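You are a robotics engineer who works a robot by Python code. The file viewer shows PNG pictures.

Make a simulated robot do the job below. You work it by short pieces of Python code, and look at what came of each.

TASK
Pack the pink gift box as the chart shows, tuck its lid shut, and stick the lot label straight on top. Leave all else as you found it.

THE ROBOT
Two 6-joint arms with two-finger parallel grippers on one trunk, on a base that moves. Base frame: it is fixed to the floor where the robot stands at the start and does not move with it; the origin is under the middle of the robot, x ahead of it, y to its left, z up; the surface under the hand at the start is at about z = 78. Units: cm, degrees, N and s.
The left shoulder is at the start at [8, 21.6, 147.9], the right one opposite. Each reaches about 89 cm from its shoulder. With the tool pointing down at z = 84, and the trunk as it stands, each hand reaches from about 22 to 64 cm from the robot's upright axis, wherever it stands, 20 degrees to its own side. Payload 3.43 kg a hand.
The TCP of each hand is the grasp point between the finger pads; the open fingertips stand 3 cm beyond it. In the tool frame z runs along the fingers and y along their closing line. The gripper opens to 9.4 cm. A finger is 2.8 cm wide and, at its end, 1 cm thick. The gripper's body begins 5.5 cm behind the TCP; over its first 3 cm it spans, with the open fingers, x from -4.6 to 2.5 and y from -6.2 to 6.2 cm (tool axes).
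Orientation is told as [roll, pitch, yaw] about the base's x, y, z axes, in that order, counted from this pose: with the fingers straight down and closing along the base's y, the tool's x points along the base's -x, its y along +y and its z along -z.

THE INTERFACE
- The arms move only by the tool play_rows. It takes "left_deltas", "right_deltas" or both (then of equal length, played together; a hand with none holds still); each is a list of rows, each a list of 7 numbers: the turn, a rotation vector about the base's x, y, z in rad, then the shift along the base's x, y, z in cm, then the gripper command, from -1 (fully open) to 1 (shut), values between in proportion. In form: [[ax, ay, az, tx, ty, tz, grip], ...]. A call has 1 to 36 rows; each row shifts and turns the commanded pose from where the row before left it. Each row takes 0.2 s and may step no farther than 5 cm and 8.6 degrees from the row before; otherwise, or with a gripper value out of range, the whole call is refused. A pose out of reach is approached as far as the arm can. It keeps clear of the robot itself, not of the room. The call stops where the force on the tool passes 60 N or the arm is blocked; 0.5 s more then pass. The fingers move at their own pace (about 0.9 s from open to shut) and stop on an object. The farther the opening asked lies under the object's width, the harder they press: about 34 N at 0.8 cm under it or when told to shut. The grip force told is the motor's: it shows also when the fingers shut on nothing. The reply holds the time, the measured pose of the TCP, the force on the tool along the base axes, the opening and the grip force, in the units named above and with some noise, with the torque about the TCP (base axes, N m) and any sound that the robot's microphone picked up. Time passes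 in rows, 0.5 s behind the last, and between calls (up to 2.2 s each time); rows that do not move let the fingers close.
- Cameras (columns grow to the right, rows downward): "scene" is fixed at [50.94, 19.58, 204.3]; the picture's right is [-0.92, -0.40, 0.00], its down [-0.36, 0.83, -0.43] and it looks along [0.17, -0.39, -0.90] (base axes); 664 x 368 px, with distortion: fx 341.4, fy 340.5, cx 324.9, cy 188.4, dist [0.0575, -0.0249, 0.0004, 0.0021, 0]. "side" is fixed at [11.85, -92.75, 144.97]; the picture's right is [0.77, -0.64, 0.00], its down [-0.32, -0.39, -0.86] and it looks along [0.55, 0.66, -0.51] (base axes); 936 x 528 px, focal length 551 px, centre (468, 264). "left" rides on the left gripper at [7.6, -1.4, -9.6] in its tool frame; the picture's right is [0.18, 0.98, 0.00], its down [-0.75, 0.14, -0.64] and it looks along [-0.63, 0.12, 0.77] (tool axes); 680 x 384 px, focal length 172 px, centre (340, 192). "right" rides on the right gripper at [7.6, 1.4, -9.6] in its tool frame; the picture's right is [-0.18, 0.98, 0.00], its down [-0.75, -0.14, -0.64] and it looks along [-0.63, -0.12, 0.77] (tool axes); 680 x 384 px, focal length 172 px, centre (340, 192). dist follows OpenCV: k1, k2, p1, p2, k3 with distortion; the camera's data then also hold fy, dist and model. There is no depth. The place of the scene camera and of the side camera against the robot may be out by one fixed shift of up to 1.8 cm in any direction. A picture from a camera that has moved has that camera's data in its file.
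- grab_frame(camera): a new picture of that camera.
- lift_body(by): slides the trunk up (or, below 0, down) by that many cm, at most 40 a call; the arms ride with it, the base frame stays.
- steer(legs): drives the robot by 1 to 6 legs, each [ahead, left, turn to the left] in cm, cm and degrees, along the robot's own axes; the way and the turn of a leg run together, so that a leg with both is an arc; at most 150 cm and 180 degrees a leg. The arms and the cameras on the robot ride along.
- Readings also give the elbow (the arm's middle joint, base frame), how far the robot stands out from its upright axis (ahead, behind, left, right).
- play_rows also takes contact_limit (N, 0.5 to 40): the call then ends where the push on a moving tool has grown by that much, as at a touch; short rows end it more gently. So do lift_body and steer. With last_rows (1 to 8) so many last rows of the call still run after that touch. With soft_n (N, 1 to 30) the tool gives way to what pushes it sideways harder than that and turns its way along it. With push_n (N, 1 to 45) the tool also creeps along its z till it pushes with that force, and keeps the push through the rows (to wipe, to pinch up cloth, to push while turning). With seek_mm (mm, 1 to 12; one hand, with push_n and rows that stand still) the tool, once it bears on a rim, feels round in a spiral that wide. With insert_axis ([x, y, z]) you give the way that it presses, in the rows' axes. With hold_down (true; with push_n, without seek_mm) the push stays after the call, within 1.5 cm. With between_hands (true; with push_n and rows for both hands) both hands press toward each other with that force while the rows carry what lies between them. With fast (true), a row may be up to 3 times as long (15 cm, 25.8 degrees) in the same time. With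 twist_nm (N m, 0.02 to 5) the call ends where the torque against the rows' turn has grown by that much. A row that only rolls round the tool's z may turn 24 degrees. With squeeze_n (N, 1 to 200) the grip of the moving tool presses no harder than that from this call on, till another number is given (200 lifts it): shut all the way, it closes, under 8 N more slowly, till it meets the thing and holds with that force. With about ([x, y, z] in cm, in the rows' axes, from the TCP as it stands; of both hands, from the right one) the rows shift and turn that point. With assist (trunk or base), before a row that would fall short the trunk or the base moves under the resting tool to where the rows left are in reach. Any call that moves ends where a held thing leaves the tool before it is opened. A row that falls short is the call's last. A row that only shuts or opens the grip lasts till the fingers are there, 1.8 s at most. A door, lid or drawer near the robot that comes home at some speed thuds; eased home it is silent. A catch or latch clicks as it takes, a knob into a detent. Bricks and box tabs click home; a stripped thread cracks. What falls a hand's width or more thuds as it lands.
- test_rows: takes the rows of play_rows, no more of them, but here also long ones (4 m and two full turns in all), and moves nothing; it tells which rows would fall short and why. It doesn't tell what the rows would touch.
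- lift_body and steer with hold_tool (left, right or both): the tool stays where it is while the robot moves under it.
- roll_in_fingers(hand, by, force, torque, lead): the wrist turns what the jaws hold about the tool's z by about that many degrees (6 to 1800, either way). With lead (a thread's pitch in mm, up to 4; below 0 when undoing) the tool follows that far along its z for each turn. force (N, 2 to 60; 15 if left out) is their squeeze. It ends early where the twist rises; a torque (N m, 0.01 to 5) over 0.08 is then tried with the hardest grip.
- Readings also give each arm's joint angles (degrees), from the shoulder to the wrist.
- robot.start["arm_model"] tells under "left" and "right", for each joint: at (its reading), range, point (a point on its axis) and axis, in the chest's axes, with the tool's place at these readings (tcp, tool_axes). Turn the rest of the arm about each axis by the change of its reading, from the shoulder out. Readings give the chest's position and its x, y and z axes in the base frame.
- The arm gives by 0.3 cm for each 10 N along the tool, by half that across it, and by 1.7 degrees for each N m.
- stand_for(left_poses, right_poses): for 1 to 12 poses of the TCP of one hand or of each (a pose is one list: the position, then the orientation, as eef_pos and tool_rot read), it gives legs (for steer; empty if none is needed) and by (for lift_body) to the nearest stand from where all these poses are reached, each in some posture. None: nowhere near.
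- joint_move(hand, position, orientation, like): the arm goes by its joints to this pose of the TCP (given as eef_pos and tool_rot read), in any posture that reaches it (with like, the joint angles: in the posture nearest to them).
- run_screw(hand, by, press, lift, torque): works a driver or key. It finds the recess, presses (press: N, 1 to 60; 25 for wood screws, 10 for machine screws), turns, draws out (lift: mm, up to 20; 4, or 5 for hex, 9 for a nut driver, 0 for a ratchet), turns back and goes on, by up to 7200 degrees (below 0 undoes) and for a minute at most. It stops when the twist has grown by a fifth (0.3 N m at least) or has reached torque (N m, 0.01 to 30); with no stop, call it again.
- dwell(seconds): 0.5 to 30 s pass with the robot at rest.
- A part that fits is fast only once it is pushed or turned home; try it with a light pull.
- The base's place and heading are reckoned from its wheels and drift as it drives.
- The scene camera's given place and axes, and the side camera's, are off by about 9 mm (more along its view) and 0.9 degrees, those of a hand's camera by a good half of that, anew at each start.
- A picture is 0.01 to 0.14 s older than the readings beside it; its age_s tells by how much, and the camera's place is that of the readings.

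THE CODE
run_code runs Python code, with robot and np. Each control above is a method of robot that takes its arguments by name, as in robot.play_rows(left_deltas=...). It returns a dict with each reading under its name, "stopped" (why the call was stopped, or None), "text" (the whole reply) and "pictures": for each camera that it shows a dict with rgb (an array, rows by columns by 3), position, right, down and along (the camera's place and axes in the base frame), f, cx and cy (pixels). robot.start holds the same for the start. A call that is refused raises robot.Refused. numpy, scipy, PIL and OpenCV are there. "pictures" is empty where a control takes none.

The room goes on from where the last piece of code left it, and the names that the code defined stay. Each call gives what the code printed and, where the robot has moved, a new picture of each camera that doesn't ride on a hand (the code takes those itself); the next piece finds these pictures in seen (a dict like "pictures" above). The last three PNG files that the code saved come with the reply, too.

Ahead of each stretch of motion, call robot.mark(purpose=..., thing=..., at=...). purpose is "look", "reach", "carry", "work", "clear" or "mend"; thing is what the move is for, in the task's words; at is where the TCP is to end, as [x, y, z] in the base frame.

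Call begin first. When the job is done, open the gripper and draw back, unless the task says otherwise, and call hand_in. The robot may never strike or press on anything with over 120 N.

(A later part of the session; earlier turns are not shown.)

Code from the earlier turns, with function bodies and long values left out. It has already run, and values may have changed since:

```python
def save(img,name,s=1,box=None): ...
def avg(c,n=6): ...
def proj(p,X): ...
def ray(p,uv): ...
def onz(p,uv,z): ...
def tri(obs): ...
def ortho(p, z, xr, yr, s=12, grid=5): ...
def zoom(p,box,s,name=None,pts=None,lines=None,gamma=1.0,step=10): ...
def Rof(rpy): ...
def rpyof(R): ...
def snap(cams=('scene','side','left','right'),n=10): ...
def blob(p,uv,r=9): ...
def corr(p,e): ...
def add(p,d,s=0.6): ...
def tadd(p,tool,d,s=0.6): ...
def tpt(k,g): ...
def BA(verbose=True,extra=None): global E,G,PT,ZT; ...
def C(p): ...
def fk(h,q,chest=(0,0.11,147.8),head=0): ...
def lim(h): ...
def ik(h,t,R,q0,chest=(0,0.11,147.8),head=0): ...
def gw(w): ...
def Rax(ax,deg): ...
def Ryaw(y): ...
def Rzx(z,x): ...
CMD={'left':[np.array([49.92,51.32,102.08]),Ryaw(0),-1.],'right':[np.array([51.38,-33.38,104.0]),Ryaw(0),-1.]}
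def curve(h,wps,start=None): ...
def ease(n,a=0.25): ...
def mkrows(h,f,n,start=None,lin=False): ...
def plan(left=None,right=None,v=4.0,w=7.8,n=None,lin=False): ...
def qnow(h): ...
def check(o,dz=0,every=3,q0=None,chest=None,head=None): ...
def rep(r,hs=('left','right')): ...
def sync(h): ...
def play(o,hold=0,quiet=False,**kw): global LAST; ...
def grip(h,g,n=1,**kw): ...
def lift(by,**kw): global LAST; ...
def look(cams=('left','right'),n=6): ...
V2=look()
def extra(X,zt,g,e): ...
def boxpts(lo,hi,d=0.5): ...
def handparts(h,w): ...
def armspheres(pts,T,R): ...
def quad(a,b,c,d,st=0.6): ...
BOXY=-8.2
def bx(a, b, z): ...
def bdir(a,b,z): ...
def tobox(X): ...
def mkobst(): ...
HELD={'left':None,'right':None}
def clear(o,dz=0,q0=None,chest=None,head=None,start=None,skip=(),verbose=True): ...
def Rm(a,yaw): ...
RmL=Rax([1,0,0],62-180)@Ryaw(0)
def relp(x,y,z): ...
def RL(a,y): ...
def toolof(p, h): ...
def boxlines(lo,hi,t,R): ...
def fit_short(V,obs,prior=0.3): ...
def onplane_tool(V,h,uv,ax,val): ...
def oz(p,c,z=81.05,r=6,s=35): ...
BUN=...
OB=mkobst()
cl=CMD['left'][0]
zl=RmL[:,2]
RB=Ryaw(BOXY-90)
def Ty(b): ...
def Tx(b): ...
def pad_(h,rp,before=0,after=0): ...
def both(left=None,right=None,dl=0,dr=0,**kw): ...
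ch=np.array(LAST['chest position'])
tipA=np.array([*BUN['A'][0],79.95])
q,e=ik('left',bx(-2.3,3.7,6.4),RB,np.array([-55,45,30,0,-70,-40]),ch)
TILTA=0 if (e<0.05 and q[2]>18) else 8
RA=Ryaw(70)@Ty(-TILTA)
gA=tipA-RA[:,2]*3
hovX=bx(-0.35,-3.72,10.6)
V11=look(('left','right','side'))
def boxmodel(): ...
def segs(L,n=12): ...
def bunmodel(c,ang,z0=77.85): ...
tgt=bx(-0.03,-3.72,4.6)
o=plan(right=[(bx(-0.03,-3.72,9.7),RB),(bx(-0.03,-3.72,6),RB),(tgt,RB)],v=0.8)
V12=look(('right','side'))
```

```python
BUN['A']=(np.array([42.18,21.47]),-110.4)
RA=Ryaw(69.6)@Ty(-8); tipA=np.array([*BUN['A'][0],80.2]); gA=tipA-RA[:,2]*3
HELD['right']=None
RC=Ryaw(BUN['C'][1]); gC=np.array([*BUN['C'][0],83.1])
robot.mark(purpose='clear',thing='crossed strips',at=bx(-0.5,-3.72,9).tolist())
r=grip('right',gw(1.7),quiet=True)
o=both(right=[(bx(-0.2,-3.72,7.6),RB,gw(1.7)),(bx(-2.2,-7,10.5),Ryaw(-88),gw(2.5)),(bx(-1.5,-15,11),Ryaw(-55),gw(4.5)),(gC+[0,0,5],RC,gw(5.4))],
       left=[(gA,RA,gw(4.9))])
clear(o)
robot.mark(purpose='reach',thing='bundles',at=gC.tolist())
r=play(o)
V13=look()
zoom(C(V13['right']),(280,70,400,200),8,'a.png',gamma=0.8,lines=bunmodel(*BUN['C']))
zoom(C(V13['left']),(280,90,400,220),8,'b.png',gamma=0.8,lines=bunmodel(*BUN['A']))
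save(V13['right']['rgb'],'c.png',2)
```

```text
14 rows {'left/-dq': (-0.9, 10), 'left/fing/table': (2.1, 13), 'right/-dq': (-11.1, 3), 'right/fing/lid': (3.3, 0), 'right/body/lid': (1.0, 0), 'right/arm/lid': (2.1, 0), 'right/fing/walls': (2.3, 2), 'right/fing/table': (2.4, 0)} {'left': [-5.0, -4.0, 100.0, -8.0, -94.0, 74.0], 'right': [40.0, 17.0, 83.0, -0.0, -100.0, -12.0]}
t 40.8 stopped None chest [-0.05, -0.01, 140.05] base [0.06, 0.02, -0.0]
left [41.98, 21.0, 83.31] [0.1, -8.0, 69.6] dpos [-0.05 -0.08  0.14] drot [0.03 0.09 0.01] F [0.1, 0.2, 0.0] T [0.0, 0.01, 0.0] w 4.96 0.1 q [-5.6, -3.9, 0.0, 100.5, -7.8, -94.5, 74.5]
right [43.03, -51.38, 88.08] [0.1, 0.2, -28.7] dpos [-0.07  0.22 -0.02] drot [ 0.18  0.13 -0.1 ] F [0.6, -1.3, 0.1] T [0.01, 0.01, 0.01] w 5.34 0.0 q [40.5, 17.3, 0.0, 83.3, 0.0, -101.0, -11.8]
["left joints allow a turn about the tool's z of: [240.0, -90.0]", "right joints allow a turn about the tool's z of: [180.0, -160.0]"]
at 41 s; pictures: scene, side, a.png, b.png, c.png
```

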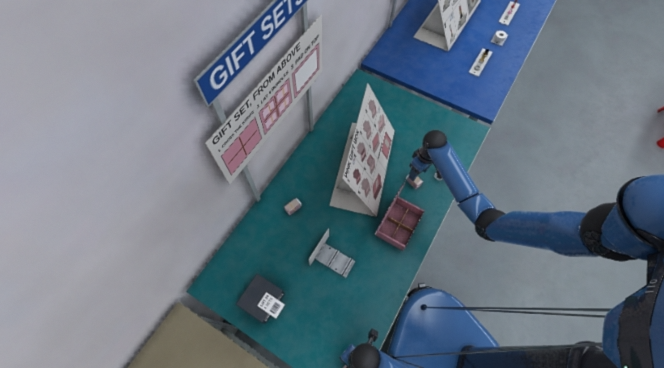

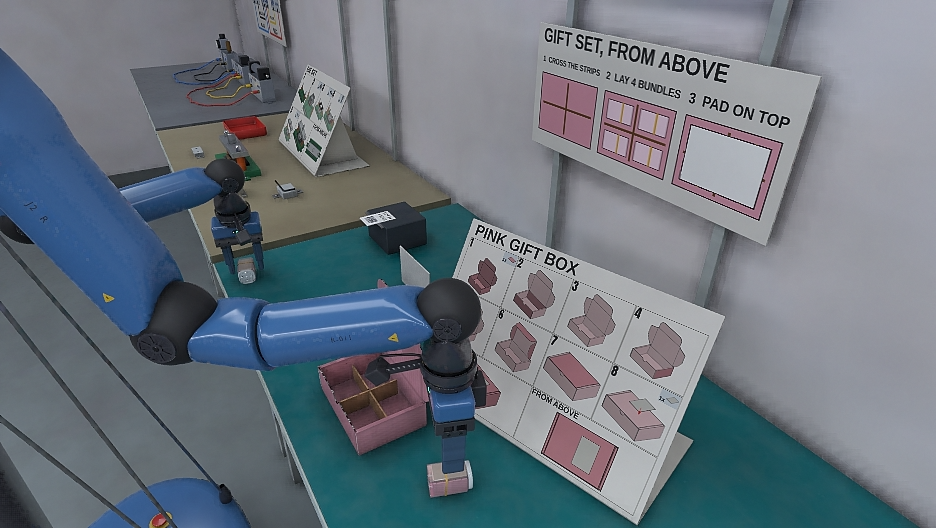

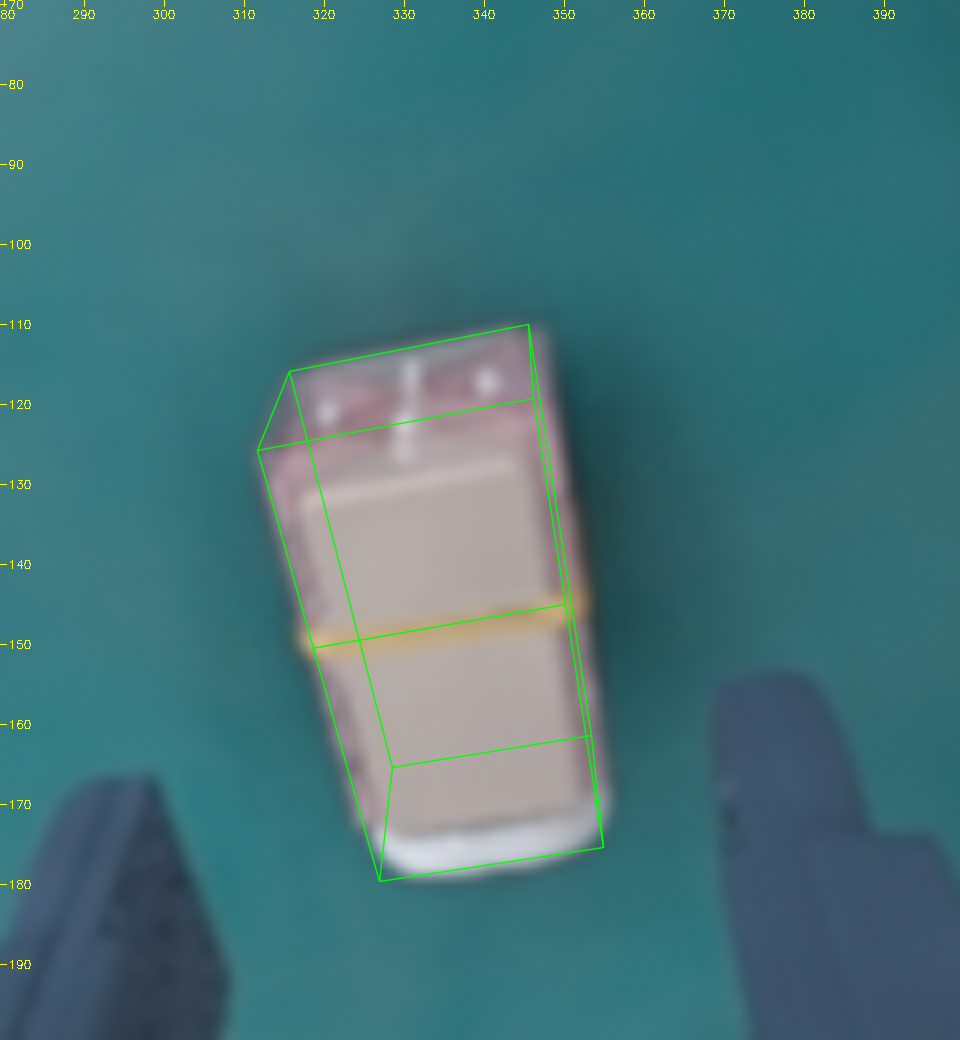

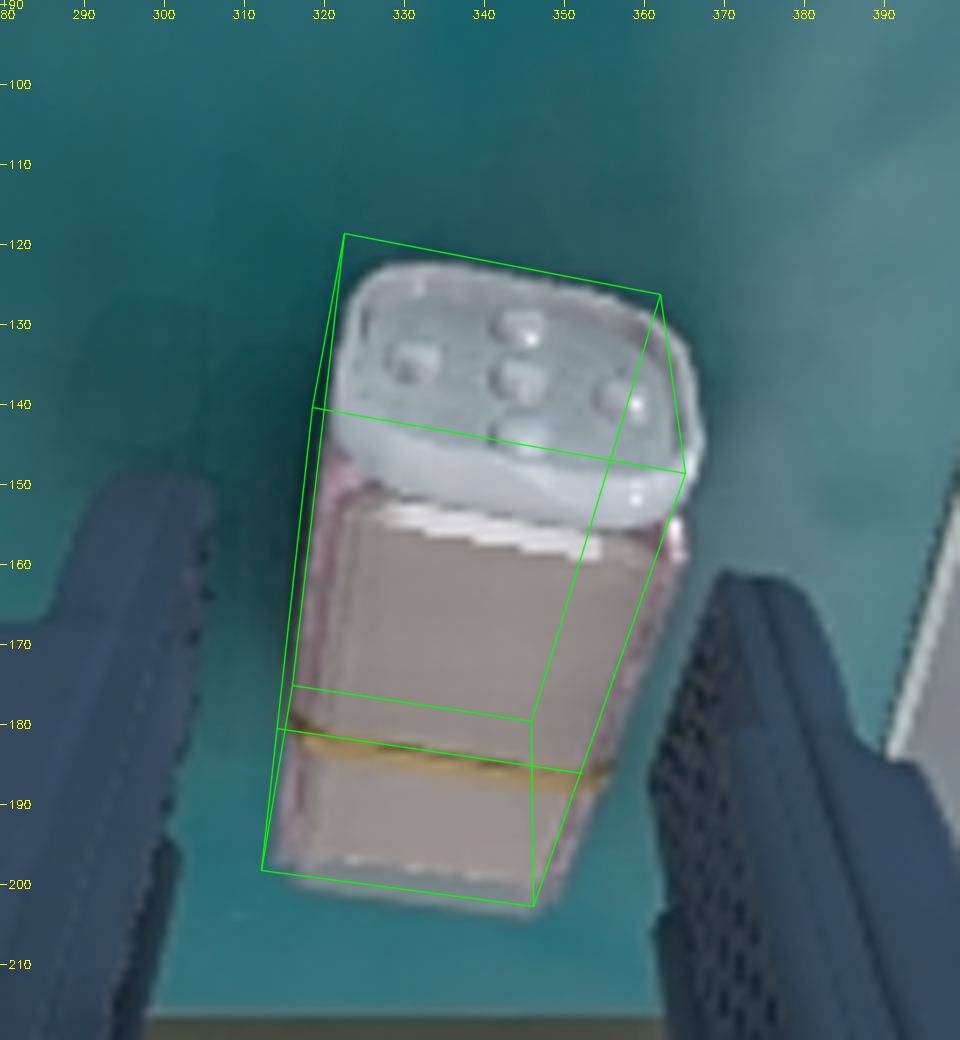

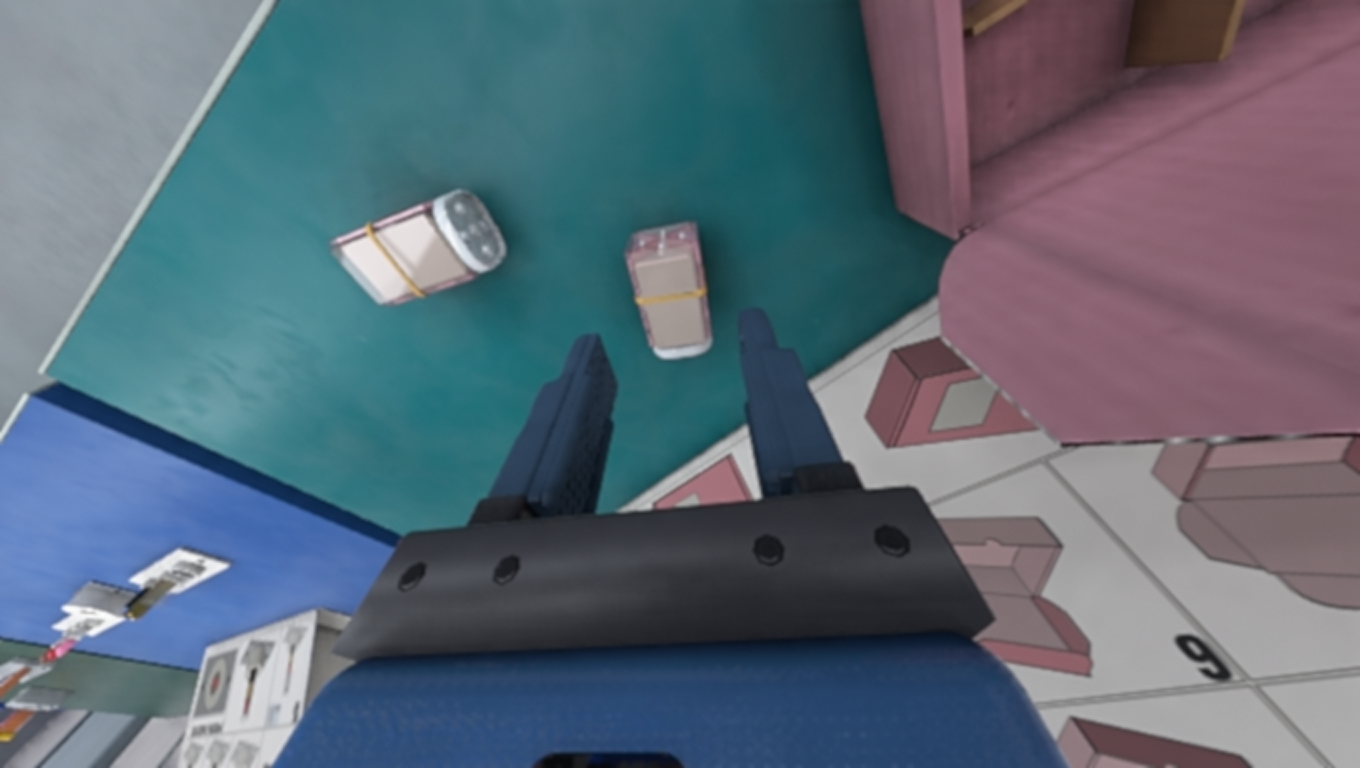

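```python
CMD['right'][0]=CMD['right'][0]+[-0.04,0.17,0.03]
robot.mark(purpose='reach',thing='bundles',at=gC.tolist())
r=play(plan(right=[(gC+[0.02,0.04,0],RC,gw(4.7))],v=2.0),quiet=True)
r=play({h:(np.array([[0]*6+[1.0]]),[(CMD[h][0],CMD[h][1],1.0)]) for h in CMD},squeeze_n=15)
V14=look()
zoom(C(V14['right']),(280,90,400,220),8,'a.png',gamma=0.8)
zoom(C(V14['left']),(280,90,400,220),8,'b.png',gamma=0.8)
save(np.hstack([oz(V13['right'],(33.6,-59.4),81.15),oz(V13['right'],(43,-51.6),81.15)]),'c.png')
```

```text
t 43.9 stopped None chest [-0.03, -0.02, 140.05] base [0.06, 0.02, -0.0]
left [41.93, 21.2, 83.13] [0.1, -8.0, 69.6] dpos [-0.1   0.12 -0.04] drot [0.03 0.09 0.01] F [0.3, 1.1, 0.2] T [0.01, 0.01, 0.0] w 3.45 12.5 q [-5.5, -3.9, 0.0, 100.4, -7.8, -94.5, 74.4]
right [43.14, -51.54, 83.13] [0.2, 0.2, -28.7] dpos [0.02 0.02 0.03] drot [ 0.27  0.08 -0.1 ] F [-0.5, -0.6, 1.0] T [-0.01, 0.03, -0.01] w 3.45 12.9 q [40.5, 17.5, 0.0, 74.1, 0.2, -91.8, -11.8]
["left joints allow a turn about the tool's z of: [240.0, -90.0]", "right joints allow a turn about the tool's z of: [180.0, -160.0]"]
at 44 s; pictures: scene, side, a.png, b.png, c.png
```

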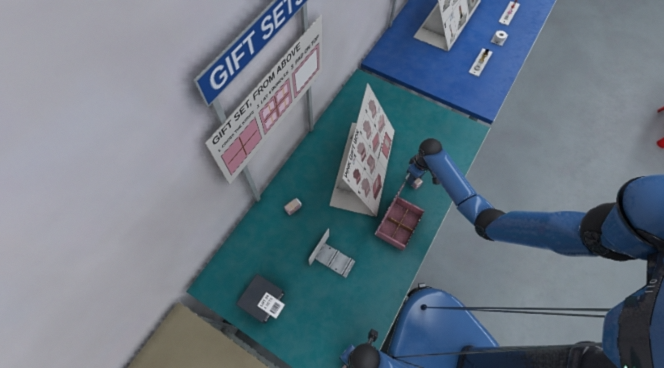

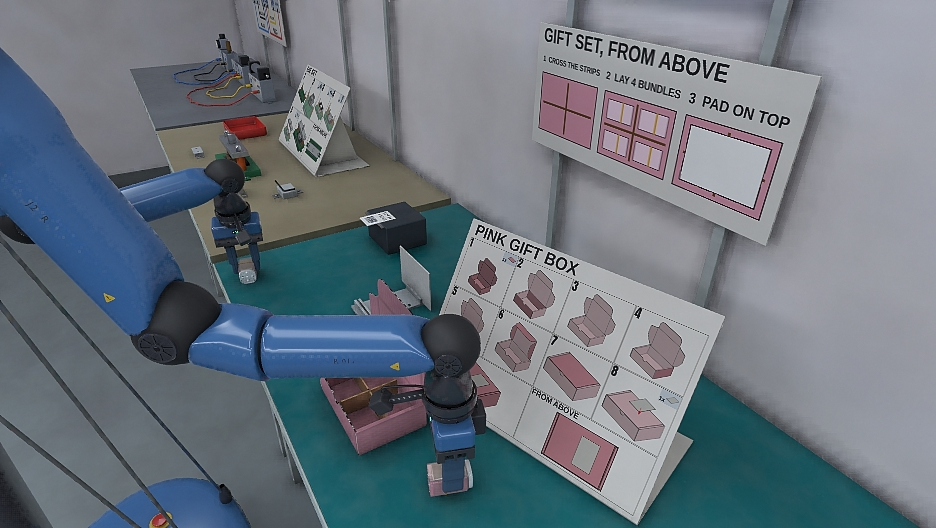

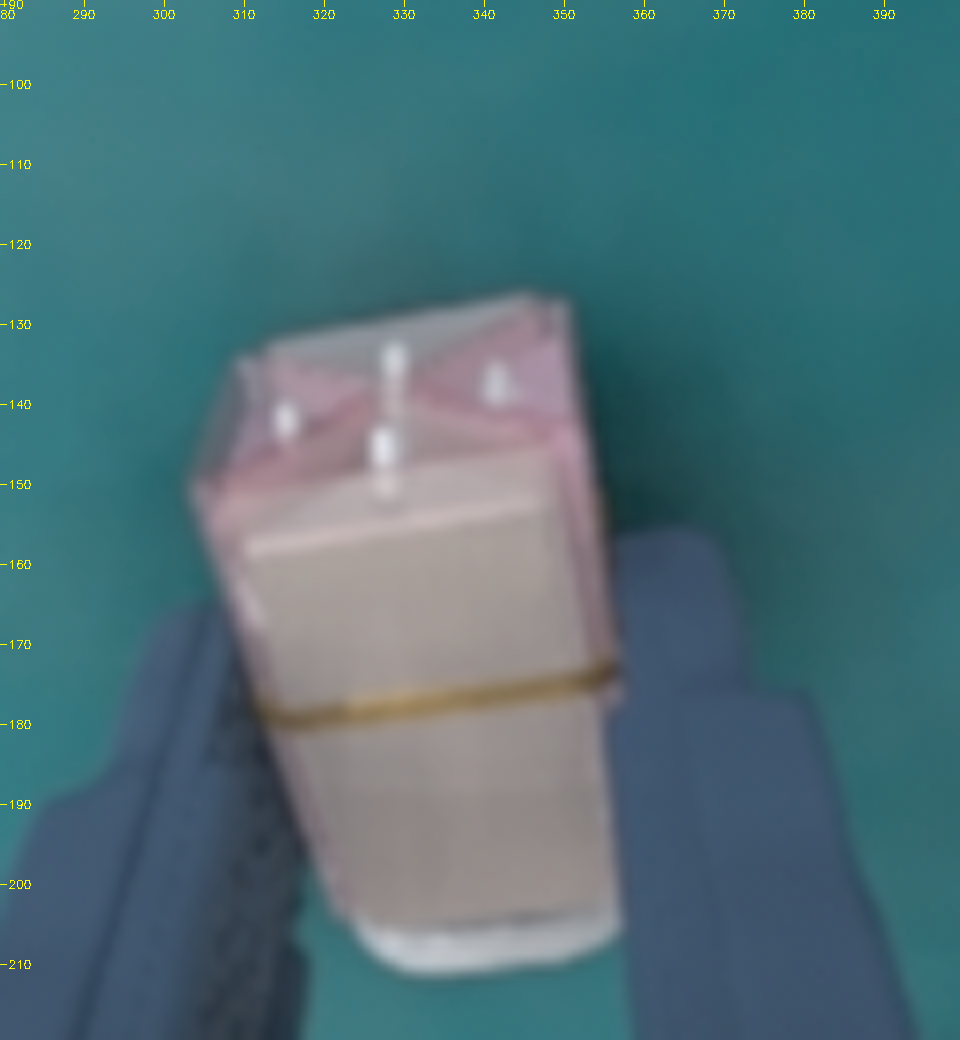

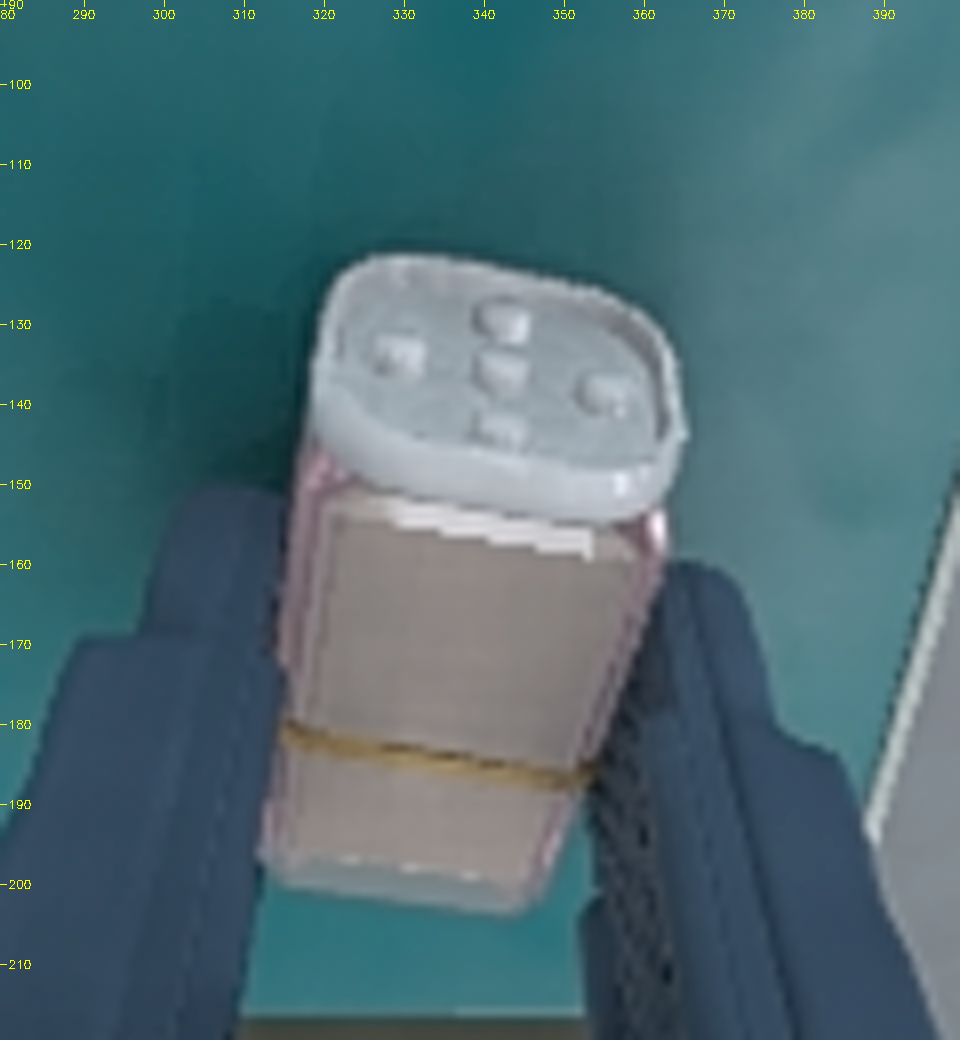

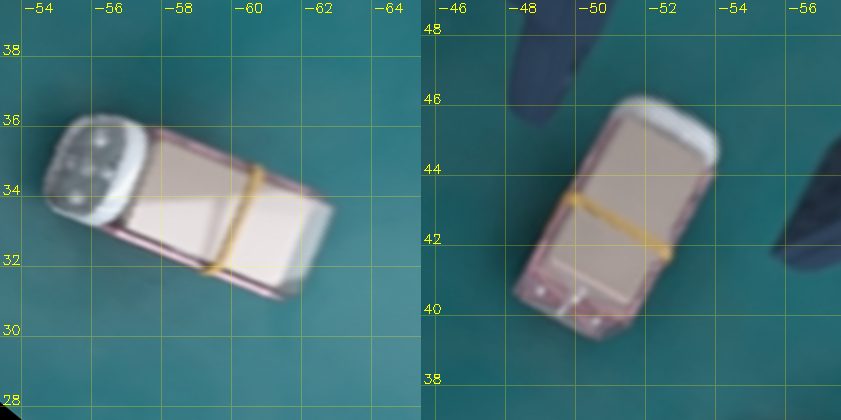

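```python
BUN['D']=(np.array([33.55,-59.5]),67.5)
def heldbun(R_pick,t_pick,c,ang):
    X=boxpts((-3.08,-1.75,0),(3.08,1.75,3.4),0.3)@Rax([0,0,1],ang).T+[c[0],c[1],77.85]; return (X-t_pick)@R_pick
HELD['right']=heldbun(RC,CMD['right'][0],*BUN['C']); HELD['left']=heldbun(RA,CMD['left'][0],*BUN['A'])
def mkcross():
    return np.vstack([quad(bx(s,-7.1,0.2),bx(s,7.1,0.2),bx(s,7.1,3.35),bx(s,-7.1,3.35),0.2) for s in(-.13,.13)]+[quad(bx(-5,s,0.2),bx(5,s,0.2),bx(5,s,3.35),bx(-5,s,3.35),0.2) for s in(-.13,.13)])
OB['cross']=mkcross()
LEAN=Rax(bdir(0,1,0),-12)   # tool z points down and to the rear
RCp=LEAN@Ryaw(BOXY+90); print(RCp[:,2])
def tcp(tip,R): return tip-3*R[:,2]
pC=tcp(bx(2.25,-3.75,4.05),RCp)
RAp=LEAN@Ryaw(BOXY-90)@Ty(-8); pA=tcp(bx(2.25,3.75,4.25),RAp)
o=both(right=[(gC+[-0.3,0,4],Ryaw(-25)),(bx(-2.5,-15,11.2),Rax(bdir(0,1,0),-4)@Ryaw(20)),(bx(-1.2,-7.5,11.3),Rax(bdir(0,1,0),-10)@Ryaw(66)),(pC+[0,0,3.6],RCp)],
       left=[(gA+[0,0,3.5],Ryaw(66)@Ty(-8)),((42,12,89),Ryaw(15)@Ty(-8)),((41,-3,90),Rax(bdir(0,1,0),-4)@Ryaw(-45)@Ty(-8))])
q=clear(o)
o2=plan(right=[(pC,RCp)],n=5)
sv={h:CMD[h] for h in CMD}
for h in o: CMD[h]=list(o[h][1][-1])
o2=plan(right=[(pC,RCp,gw(3.5))],n=5); o2['right']=(o2['right'][0],[(t,R,gw(4.0)) for t,R,g in o2['right'][1]]); clear(o2,q0=q)
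CMD.update(sv)
print(robot.test_rows(left_deltas=o['left'][0].tolist(),right_deltas=o['right'][0].tolist())['text'])
```

```text
[ 0.21 -0.03 -0.98]
24 rows {'left/-dq': (-5.2, 8), 'left/fing/table': (2.7, 0), 'left/held/table': (0.5, 0), 'right/-dq': (-7.4, 8), 'right/fing/lid': (2.3, 23), 'right/body/lid': (0.6, 23), 'right/held/lid': (1.2, 23), 'right/arm/lid': (3.5, 23), 'right/fing/walls': (3.0, 19), 'right/held/walls': (0.4, 21), 'right/fing/cross': (4.2, 23), 'right/held/cross': (1.8, 23), 'right/fing/table': (2.8, 0), 'right/held/table': (0.6, 0)} {'left': [-37.0, 3.0, 104.0, -1.0, -96.0, -8.0], 'right': [22.0, -2.0, 107.0, 3.0, -94.0, -104.0]}
5 rows {'left/-dq': (-0.0, 0), 'right/-dq': (-1.6, 3), 'right/fing/lid': (0.5, 4), 'right/body/lid': (0.6, 4), 'right/held/lid': (1.2, 0), 'right/arm/lid': (3.1, 4), 'right/fing/walls': (0.4, 3), 'right/held/walls': (0.9, 0), 'right/fing/cross': (0.2, 4), 'right/held/cross': (0.5, 2), 'right/fing/table': (3.4, 4), 'right/held/table': (1.4, 4)} {'right': [22.0, -2.0, 101.0, 3.0, -87.0, -104.0]}
every row is in reach
at 44 s; pictures: scene, side
```

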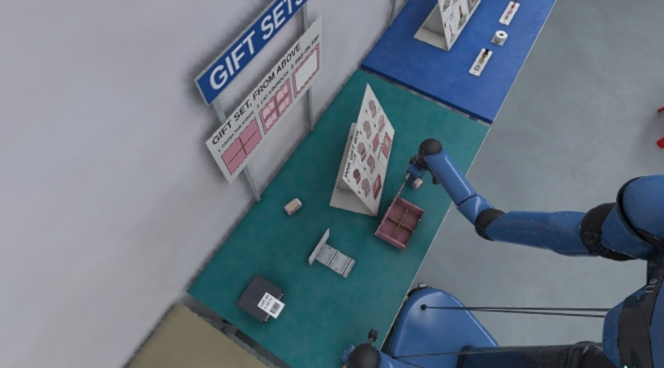

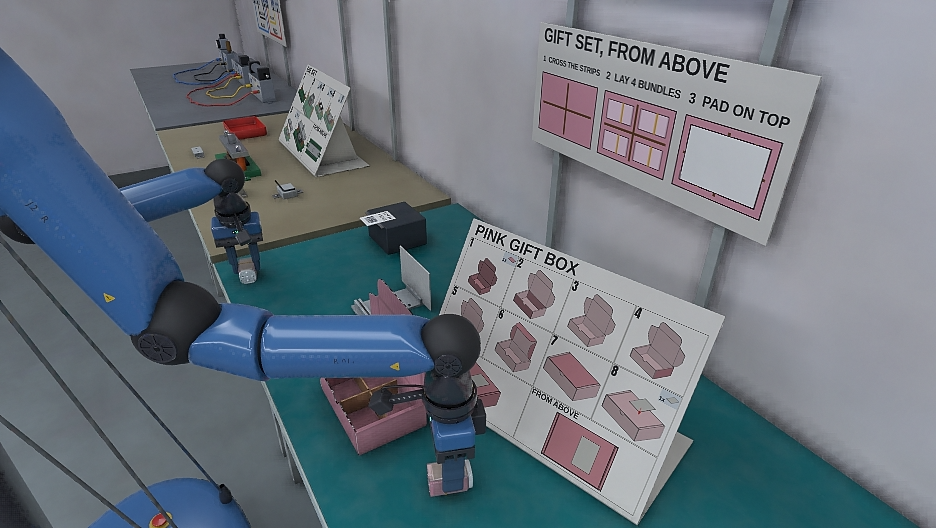

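```python
o=both(right=[(gC+[-0.3,0,4],Ryaw(-25)),(bx(-2.5,-15,12),Rax(bdir(0,1,0),-4)@Ryaw(20)),(bx(-1.0,-6.5,12.2),Rax(bdir(0,1,0),-10)@Ryaw(68)),(pC+bdir(-0.4,0,4.3),RCp),(pC+bdir(-0.1,0,2.4),RCp)],
       left=[(gA+[0,0,3.5],Ryaw(66)@Ty(-8)),((42,12,89),Ryaw(15)@Ty(-8)),((41,-3,90),Rax(bdir(0,1,0),-4)@Ryaw(-45)@Ty(-8))])
q=clear(o)
robot.mark(purpose='carry',thing='bundles',at=pC.tolist())
r=play(o)
V15=look(('right','side','left'))
def crossmodel(): return [(bx(0,-7.1,3.35),bx(0,7.1,3.35)),(bx(-5,0,3.35),bx(5,0,3.35))]
zoom(C(V15['right']),(200,20,480,250),5,'a.png',gamma=0.6,lines=segs(boxmodel()+crossmodel())); zoom(V15['side'],(290,280,460,465),6,'b.png'); save(V15['left']['rgb'],'c.png',2)
```

```text
25 rows {'left/-dq': (-5.0, 8), 'left/fing/table': (2.7, 0), 'left/held/table': (0.5, 0), 'right/-dq': (-7.4, 8), 'right/fing/lid': (2.4, 24), 'right/body/lid': (0.7, 24), 'right/held/lid': (1.4, 24), 'right/arm/lid': (3.3, 24), 'right/fing/walls': (2.9, 24), 'right/held/walls': (0.9, 23), 'right/fing/cross': (3.0, 24), 'right/held/cross': (0.8, 24), 'right/fing/table': (2.8, 0), 'right/held/table': (0.6, 0)} {'left': [-37.0, 3.0, 104.0, -1.0, -96.0, -8.0], 'right': [22.0, -2.0, 105.0, 3.0, -91.0, -104.0]}
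t 49.4 stopped None chest [-0.05, -0.01, 140.05] base [0.06, 0.02, -0.0]
left [40.91, -3.02, 90.02] [2.5, -11.4, -45.2] dpos [-0.09 -0.02  0.02] drot [-0.11 -0.19  0.22] F [0.6, -0.3, -1.0] T [0.03, 0.03, -0.06] w 3.44 13.3 q [-37.1, 3.0, 0.0, 104.8, -0.8, -96.1, -8.0]
right [43.36, -35.07, 87.19] [-12.1, -0.1, 81.5] dpos [-0.25  0.03 -0.04] drot [ 0.08 -0.11 -0.3 ] F [-0.4, -0.2, -0.1] T [-0.02, 0.0, -0.02] w 3.45 13.4 q [22.5, -2.6, 0.0, 105.7, 3.0, -91.4, -103.6]
["left joints allow a turn about the tool's z of: [160.0, -180.0]", "right joints allow a turn about the tool's z of: [270.0, -60.0]"]
at 49 s; pictures: scene, side, a.png, b.png, c.png
```

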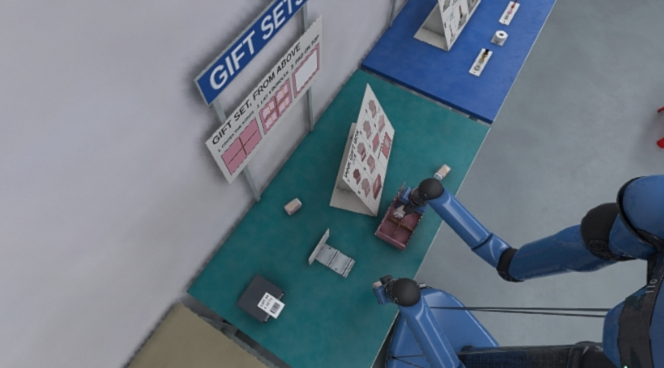

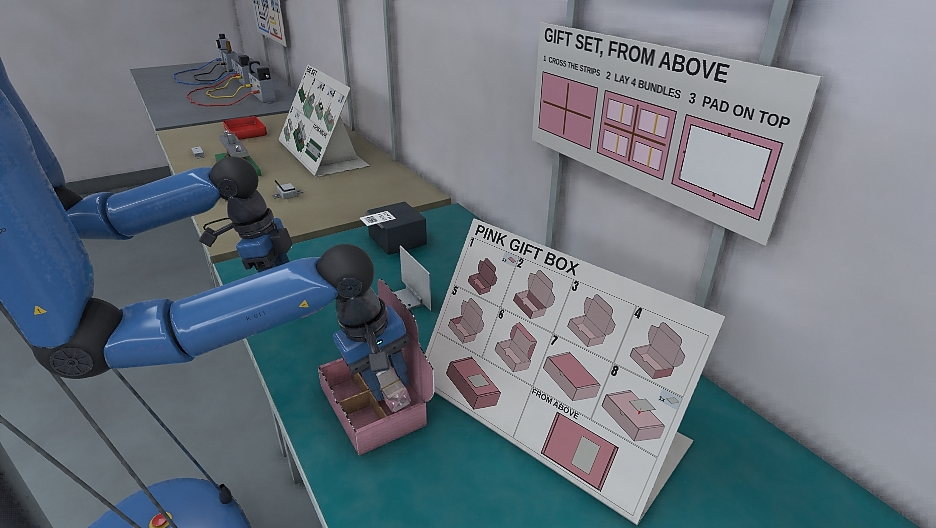

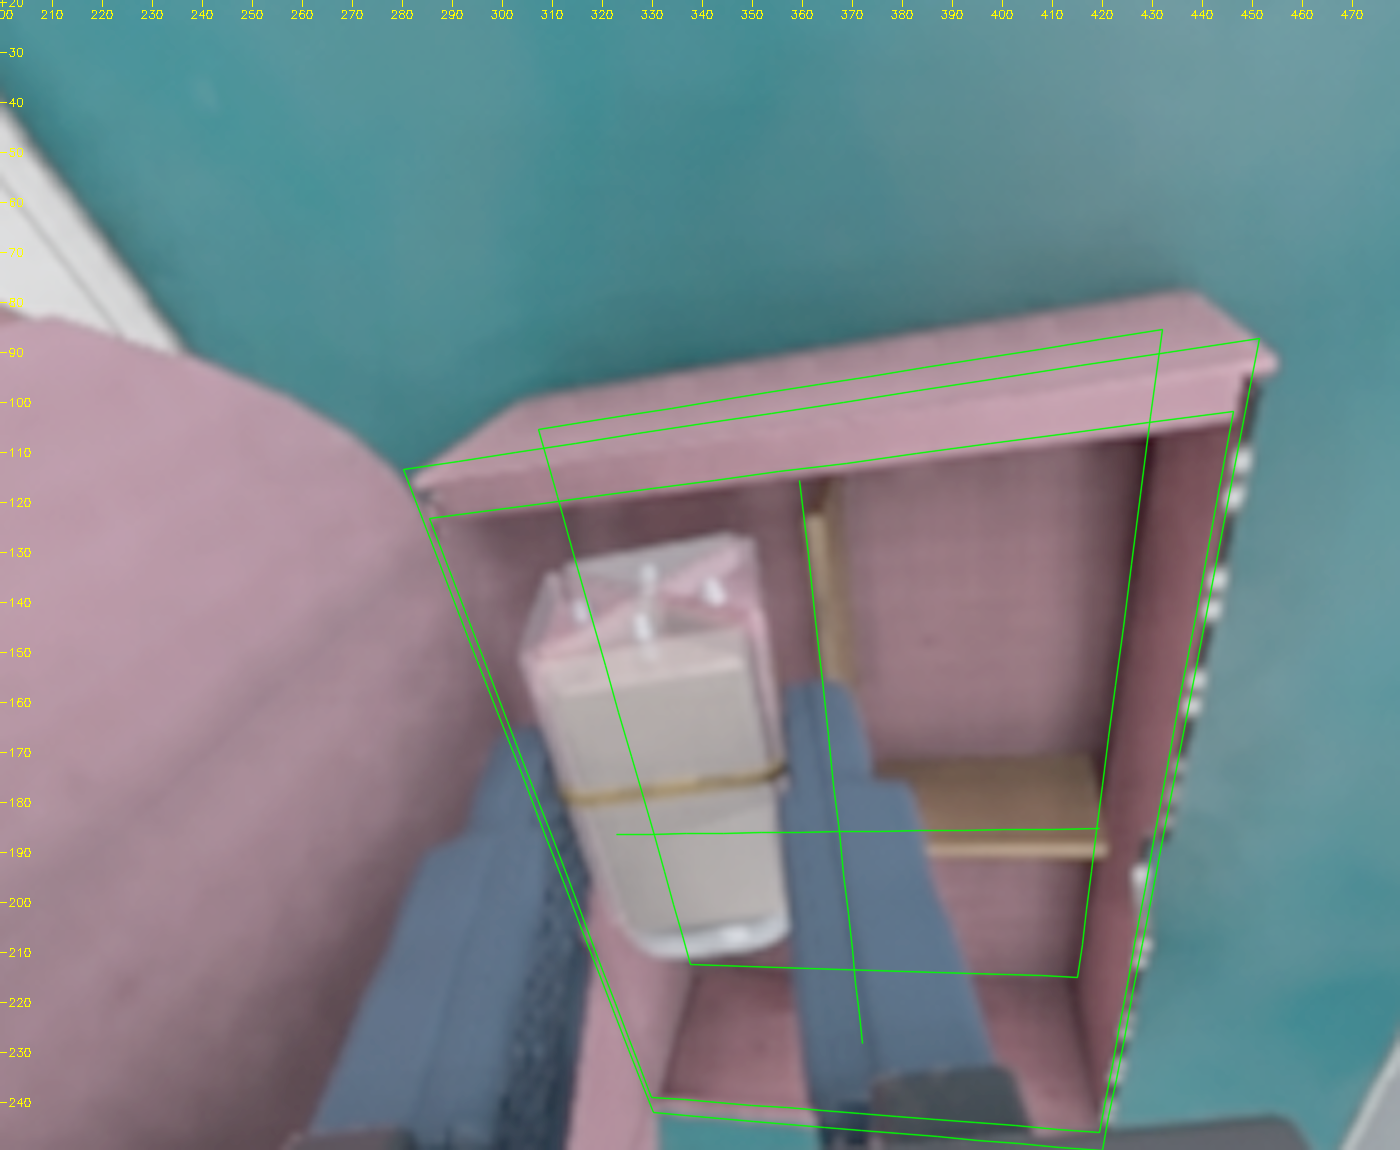

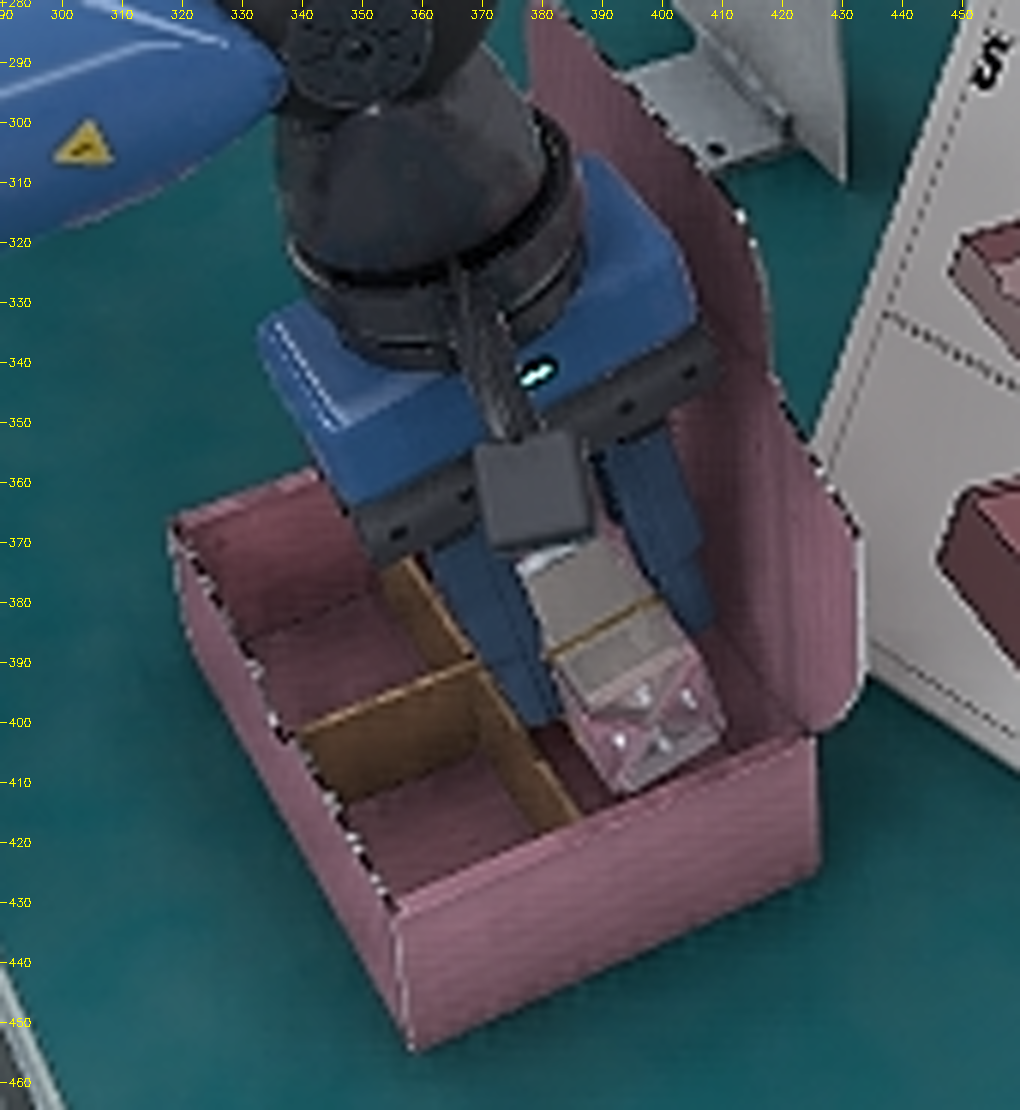

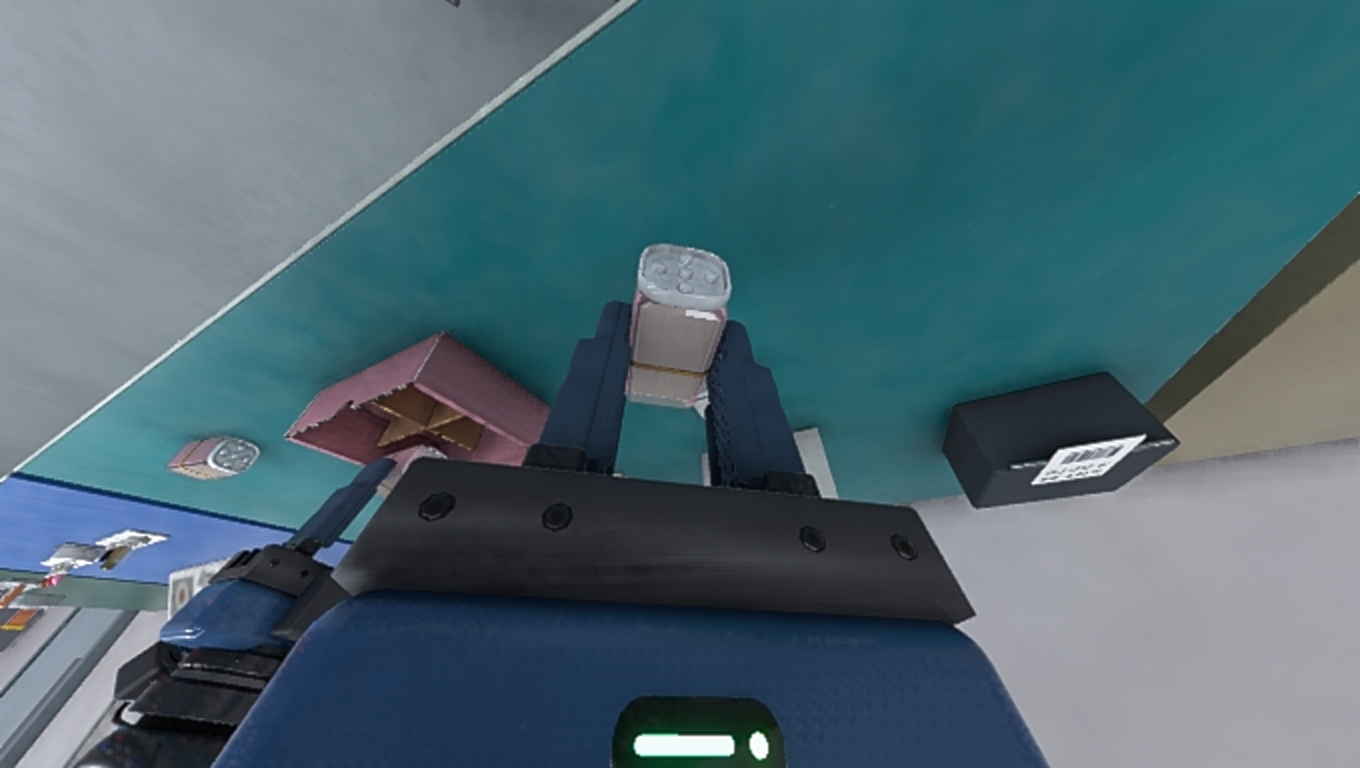

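```python
p=C(V15['right'])
print('cam-derived tool',toolof(V15['right'],'right')[0],'cmd',CMD['right'][0])
for uv,z in [((455,92),5.05),((282,116),5.05),((329.5,242.5),5.05),((446,103),5.05),((287,124),5.05),((363,122.5),3.35),((365.8,155),3.35),((421,189.3),3.35),((386,189.7),3.35),((438,77.5),0),((303,99.5),0)]: print(uv,tobox(onz(p,uv,77.85+z)))
sd=C(V15['side'])
for uv,z in [((339,402),3.35),((369,389.6),3.35),((386,415.5),3.35),((358,373),3.35),((356.3,432.5),5.05),((317.5,366.3),5.05)]: print('side',uv,tobox(onz(sd,uv,77.85+z)))
```

```text
cam-derived tool [ 43.51 -35.01  87.18] cmd [ 43.61 -35.1   87.23]
(455, 92) [-5.91 -8.22  5.05]
(282, 116) [ 5.6  -8.31  5.05]
(329.5, 242.5) [5.78 8.59 5.05]
(446, 103) [-5.54 -7.69  5.05]
(287, 124) [ 5.44 -7.68  5.05]
(363, 122.5) [-0.22 -6.54  3.35]
(365.8, 155) [-0.17 -3.61  3.35]
(421, 189.3) [-5.19  0.52  3.35]
(386, 189.7) [-1.88  0.54  3.35]
(438, 77.5) [-5.95 -8.2   0.  ]
(303, 99.5) [ 5.89 -8.28  0.  ]
side (339, 402) [-5.21  0.39  3.35]
side (369, 389.6) [-0.02  0.45  3.35]
side (386, 415.5) [-0.02 -6.2   3.35]
side (358, 373) [-0.03  5.13  3.35]
side (356.3, 432.5) [-5.68 -8.48  5.05]
side (317.5, 366.3) [-5.78  8.42  5.05]
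at 49 s; pictures: none, as the robot has not moved
```

```python
p=C(V12['right'])
for uv,z in [((246.5,152.5),3.4),((407,124.5),3.4),((398.5,197),0.2),((295,207.5),0.2),((414,236),5.05),((218,154),5.05),((239,186),5.05)]: print(uv,tobox(onz(p,uv,77.85+z)))
p=C(V15['right'])
for uv,z in [((418,171),0.2),((380,171.5),0.2),((413,216),0.2),((338,213),0.2),((420,246),5.05),((430,186),5.05),((426,213),5.05)]: print(uv,tobox(onz(p,uv,77.85+z)))
print(tri([(C(V12['right']),(246.5,152.5)),(C(V15['right']),(421,189.3))]), tobox(tri([(C(V12['right']),(246.5,152.5)),(C(V15['right']),(421,189.3))])[0]))
zoom(V15['right'],(340,70,470,255),7,'a.png',gamma=0.6)
zoom(C(V13['right']),(420,0,680,130),5,'b.png',gamma=0.6,lines=segs(boxmodel()+crossmodel()))
```

```text
(246.5, 152.5) [-5.03  0.17  3.4 ]
(407, 124.5) [4.91 0.17 3.4 ]
(398.5, 197) [ 5.52 -8.37  0.2 ]
(295, 207.5) [-5.42 -8.    0.2 ]
(414, 236) [ 5.52 -8.25  5.05]
(218, 154) [-5.46  1.    5.05]
(239, 186) [-5.53 -1.19  5.05]
(418, 171) [-5.27  0.51  0.2 ]
(380, 171.5) [-1.15  0.39  0.2 ]
(413, 216) [-5.31  7.98  0.2 ]
(338, 213) [5.53 7.88 0.2 ]
(420, 246) [-5.6   7.71  5.05]
(430, 186) [-5.5  -1.27  5.05]
(426, 213) [-5.58  2.06  5.05]
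(array([ 37.68, -30.2 ,  81.42]), [array([-2. ,  0.1]), array([-1.1, -0.6])]) [-5.04  0.25  3.57]
at 49 s; pictures: a.png, b.png
```

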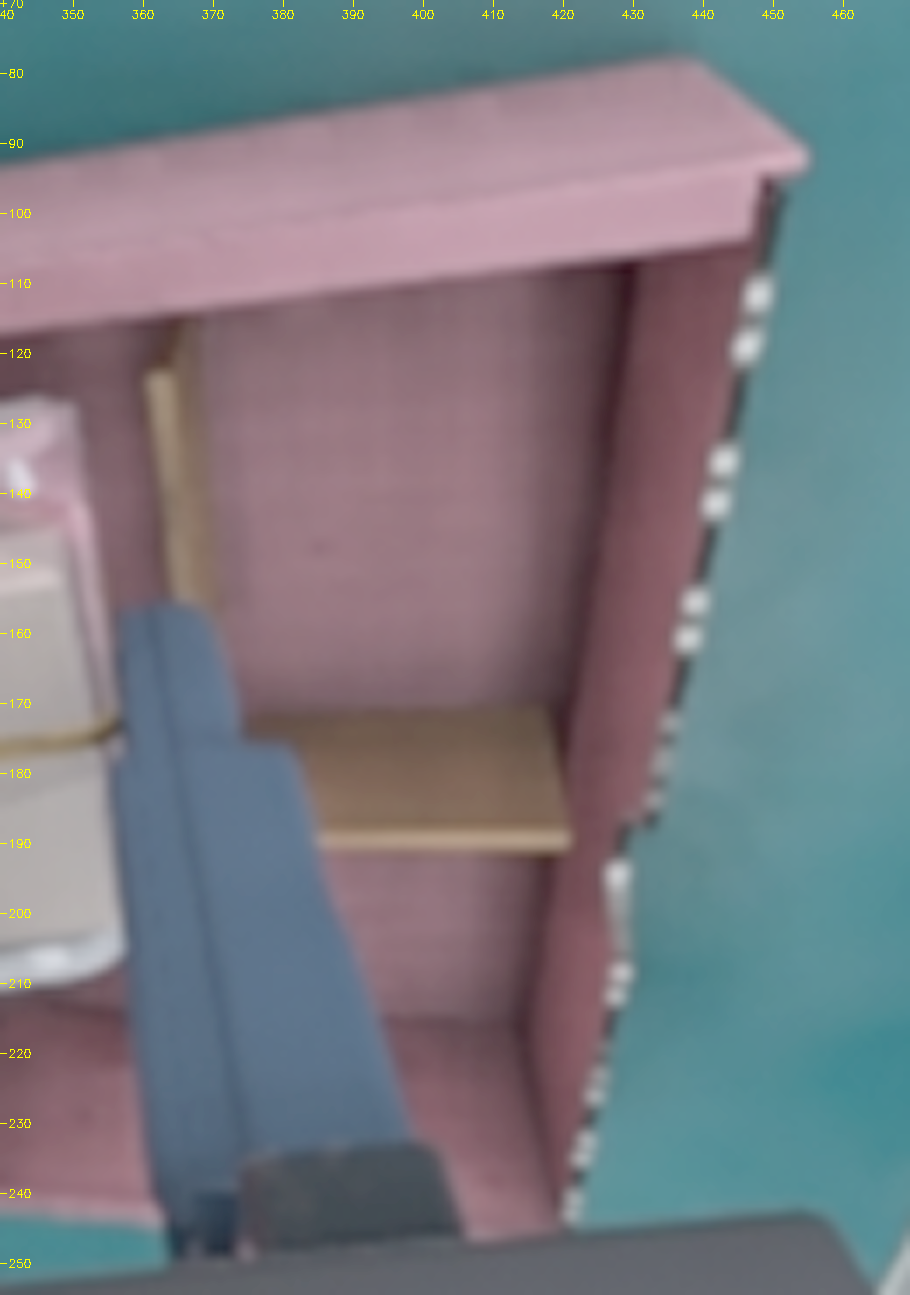

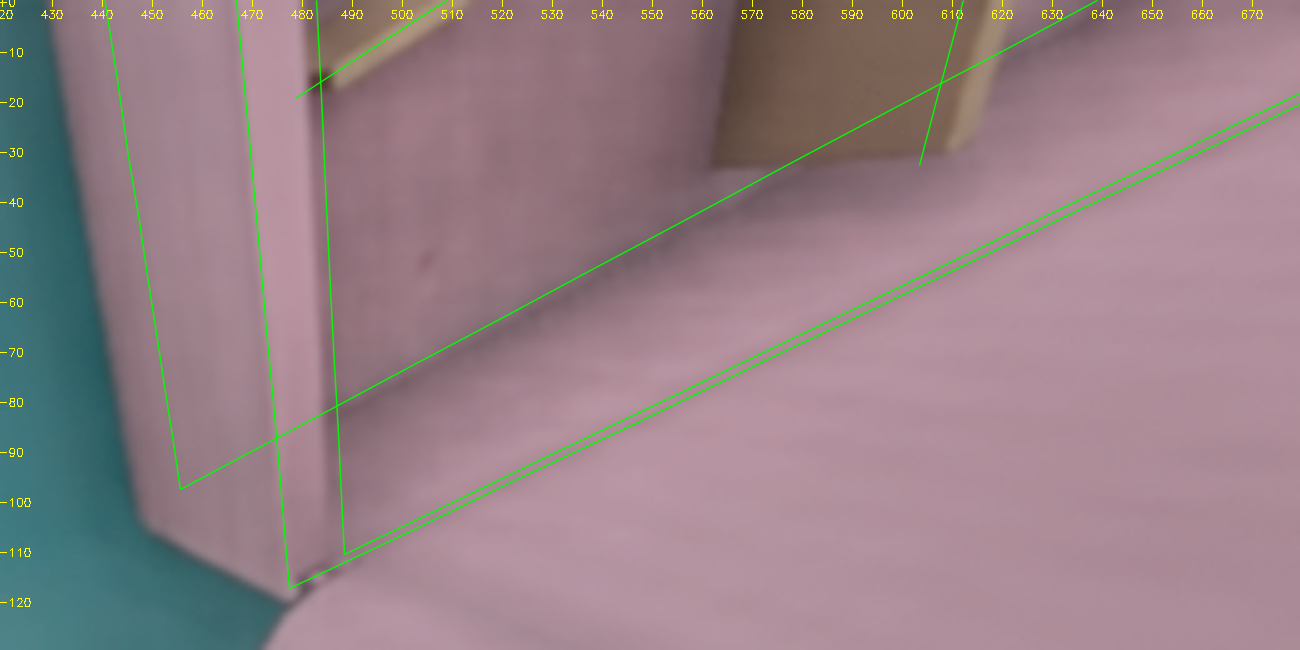

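```python
robot.mark(purpose='carry',thing='bundles',at=pC.tolist())
r=play(plan(right=[(pC+[0,0,0.05],RCp)],v=0.7),contact_limit=3)
r=grip('right',gw(4.0))
V16=look(('right','side'))
zoom(C(V16['right']),(200,20,480,250),5,'a.png',gamma=0.6,lines=segs(boxmodel()+crossmodel())); zoom(V16['side'],(290,280,460,465),6,'b.png')
```

```text
t 50.9 stopped None chest [-0.03, -0.02, 140.05] base [0.06, 0.02, -0.0]
right [43.61, -35.02, 84.84] [-12.1, -0.2, 81.5] dpos [-0.1   0.1  -0.04] drot [ 0.18 -0.13 -0.3 ] F [-0.3, -0.6, 0.7] T [0.0, 0.02, -0.02] w 3.45 12.9 q [22.5, -2.6, 0.0, 101.6, 3.0, -87.3, -103.8]
["right joints allow a turn about the tool's z of: [270.0, -60.0]"]
t 51.6 stopped None chest [-0.05, -0.02, 140.05] base [0.06, 0.02, -0.0]
right [43.66, -34.98, 84.79] [-11.6, 0.1, 81.5] dpos [-0.05  0.14 -0.09] drot [-0.04  0.41 -0.3 ] F [0.1, -0.5, 2.5] T [0.01, 0.01, 0.02] w 4.06 0.0 q [22.1, -2.5, 0.0, 101.5, 2.6, -87.7, -103.5]
["right joints allow a turn about the tool's z of: [270.0, -60.0]"]
at 52 s; pictures: scene, side, a.png, b.png
```

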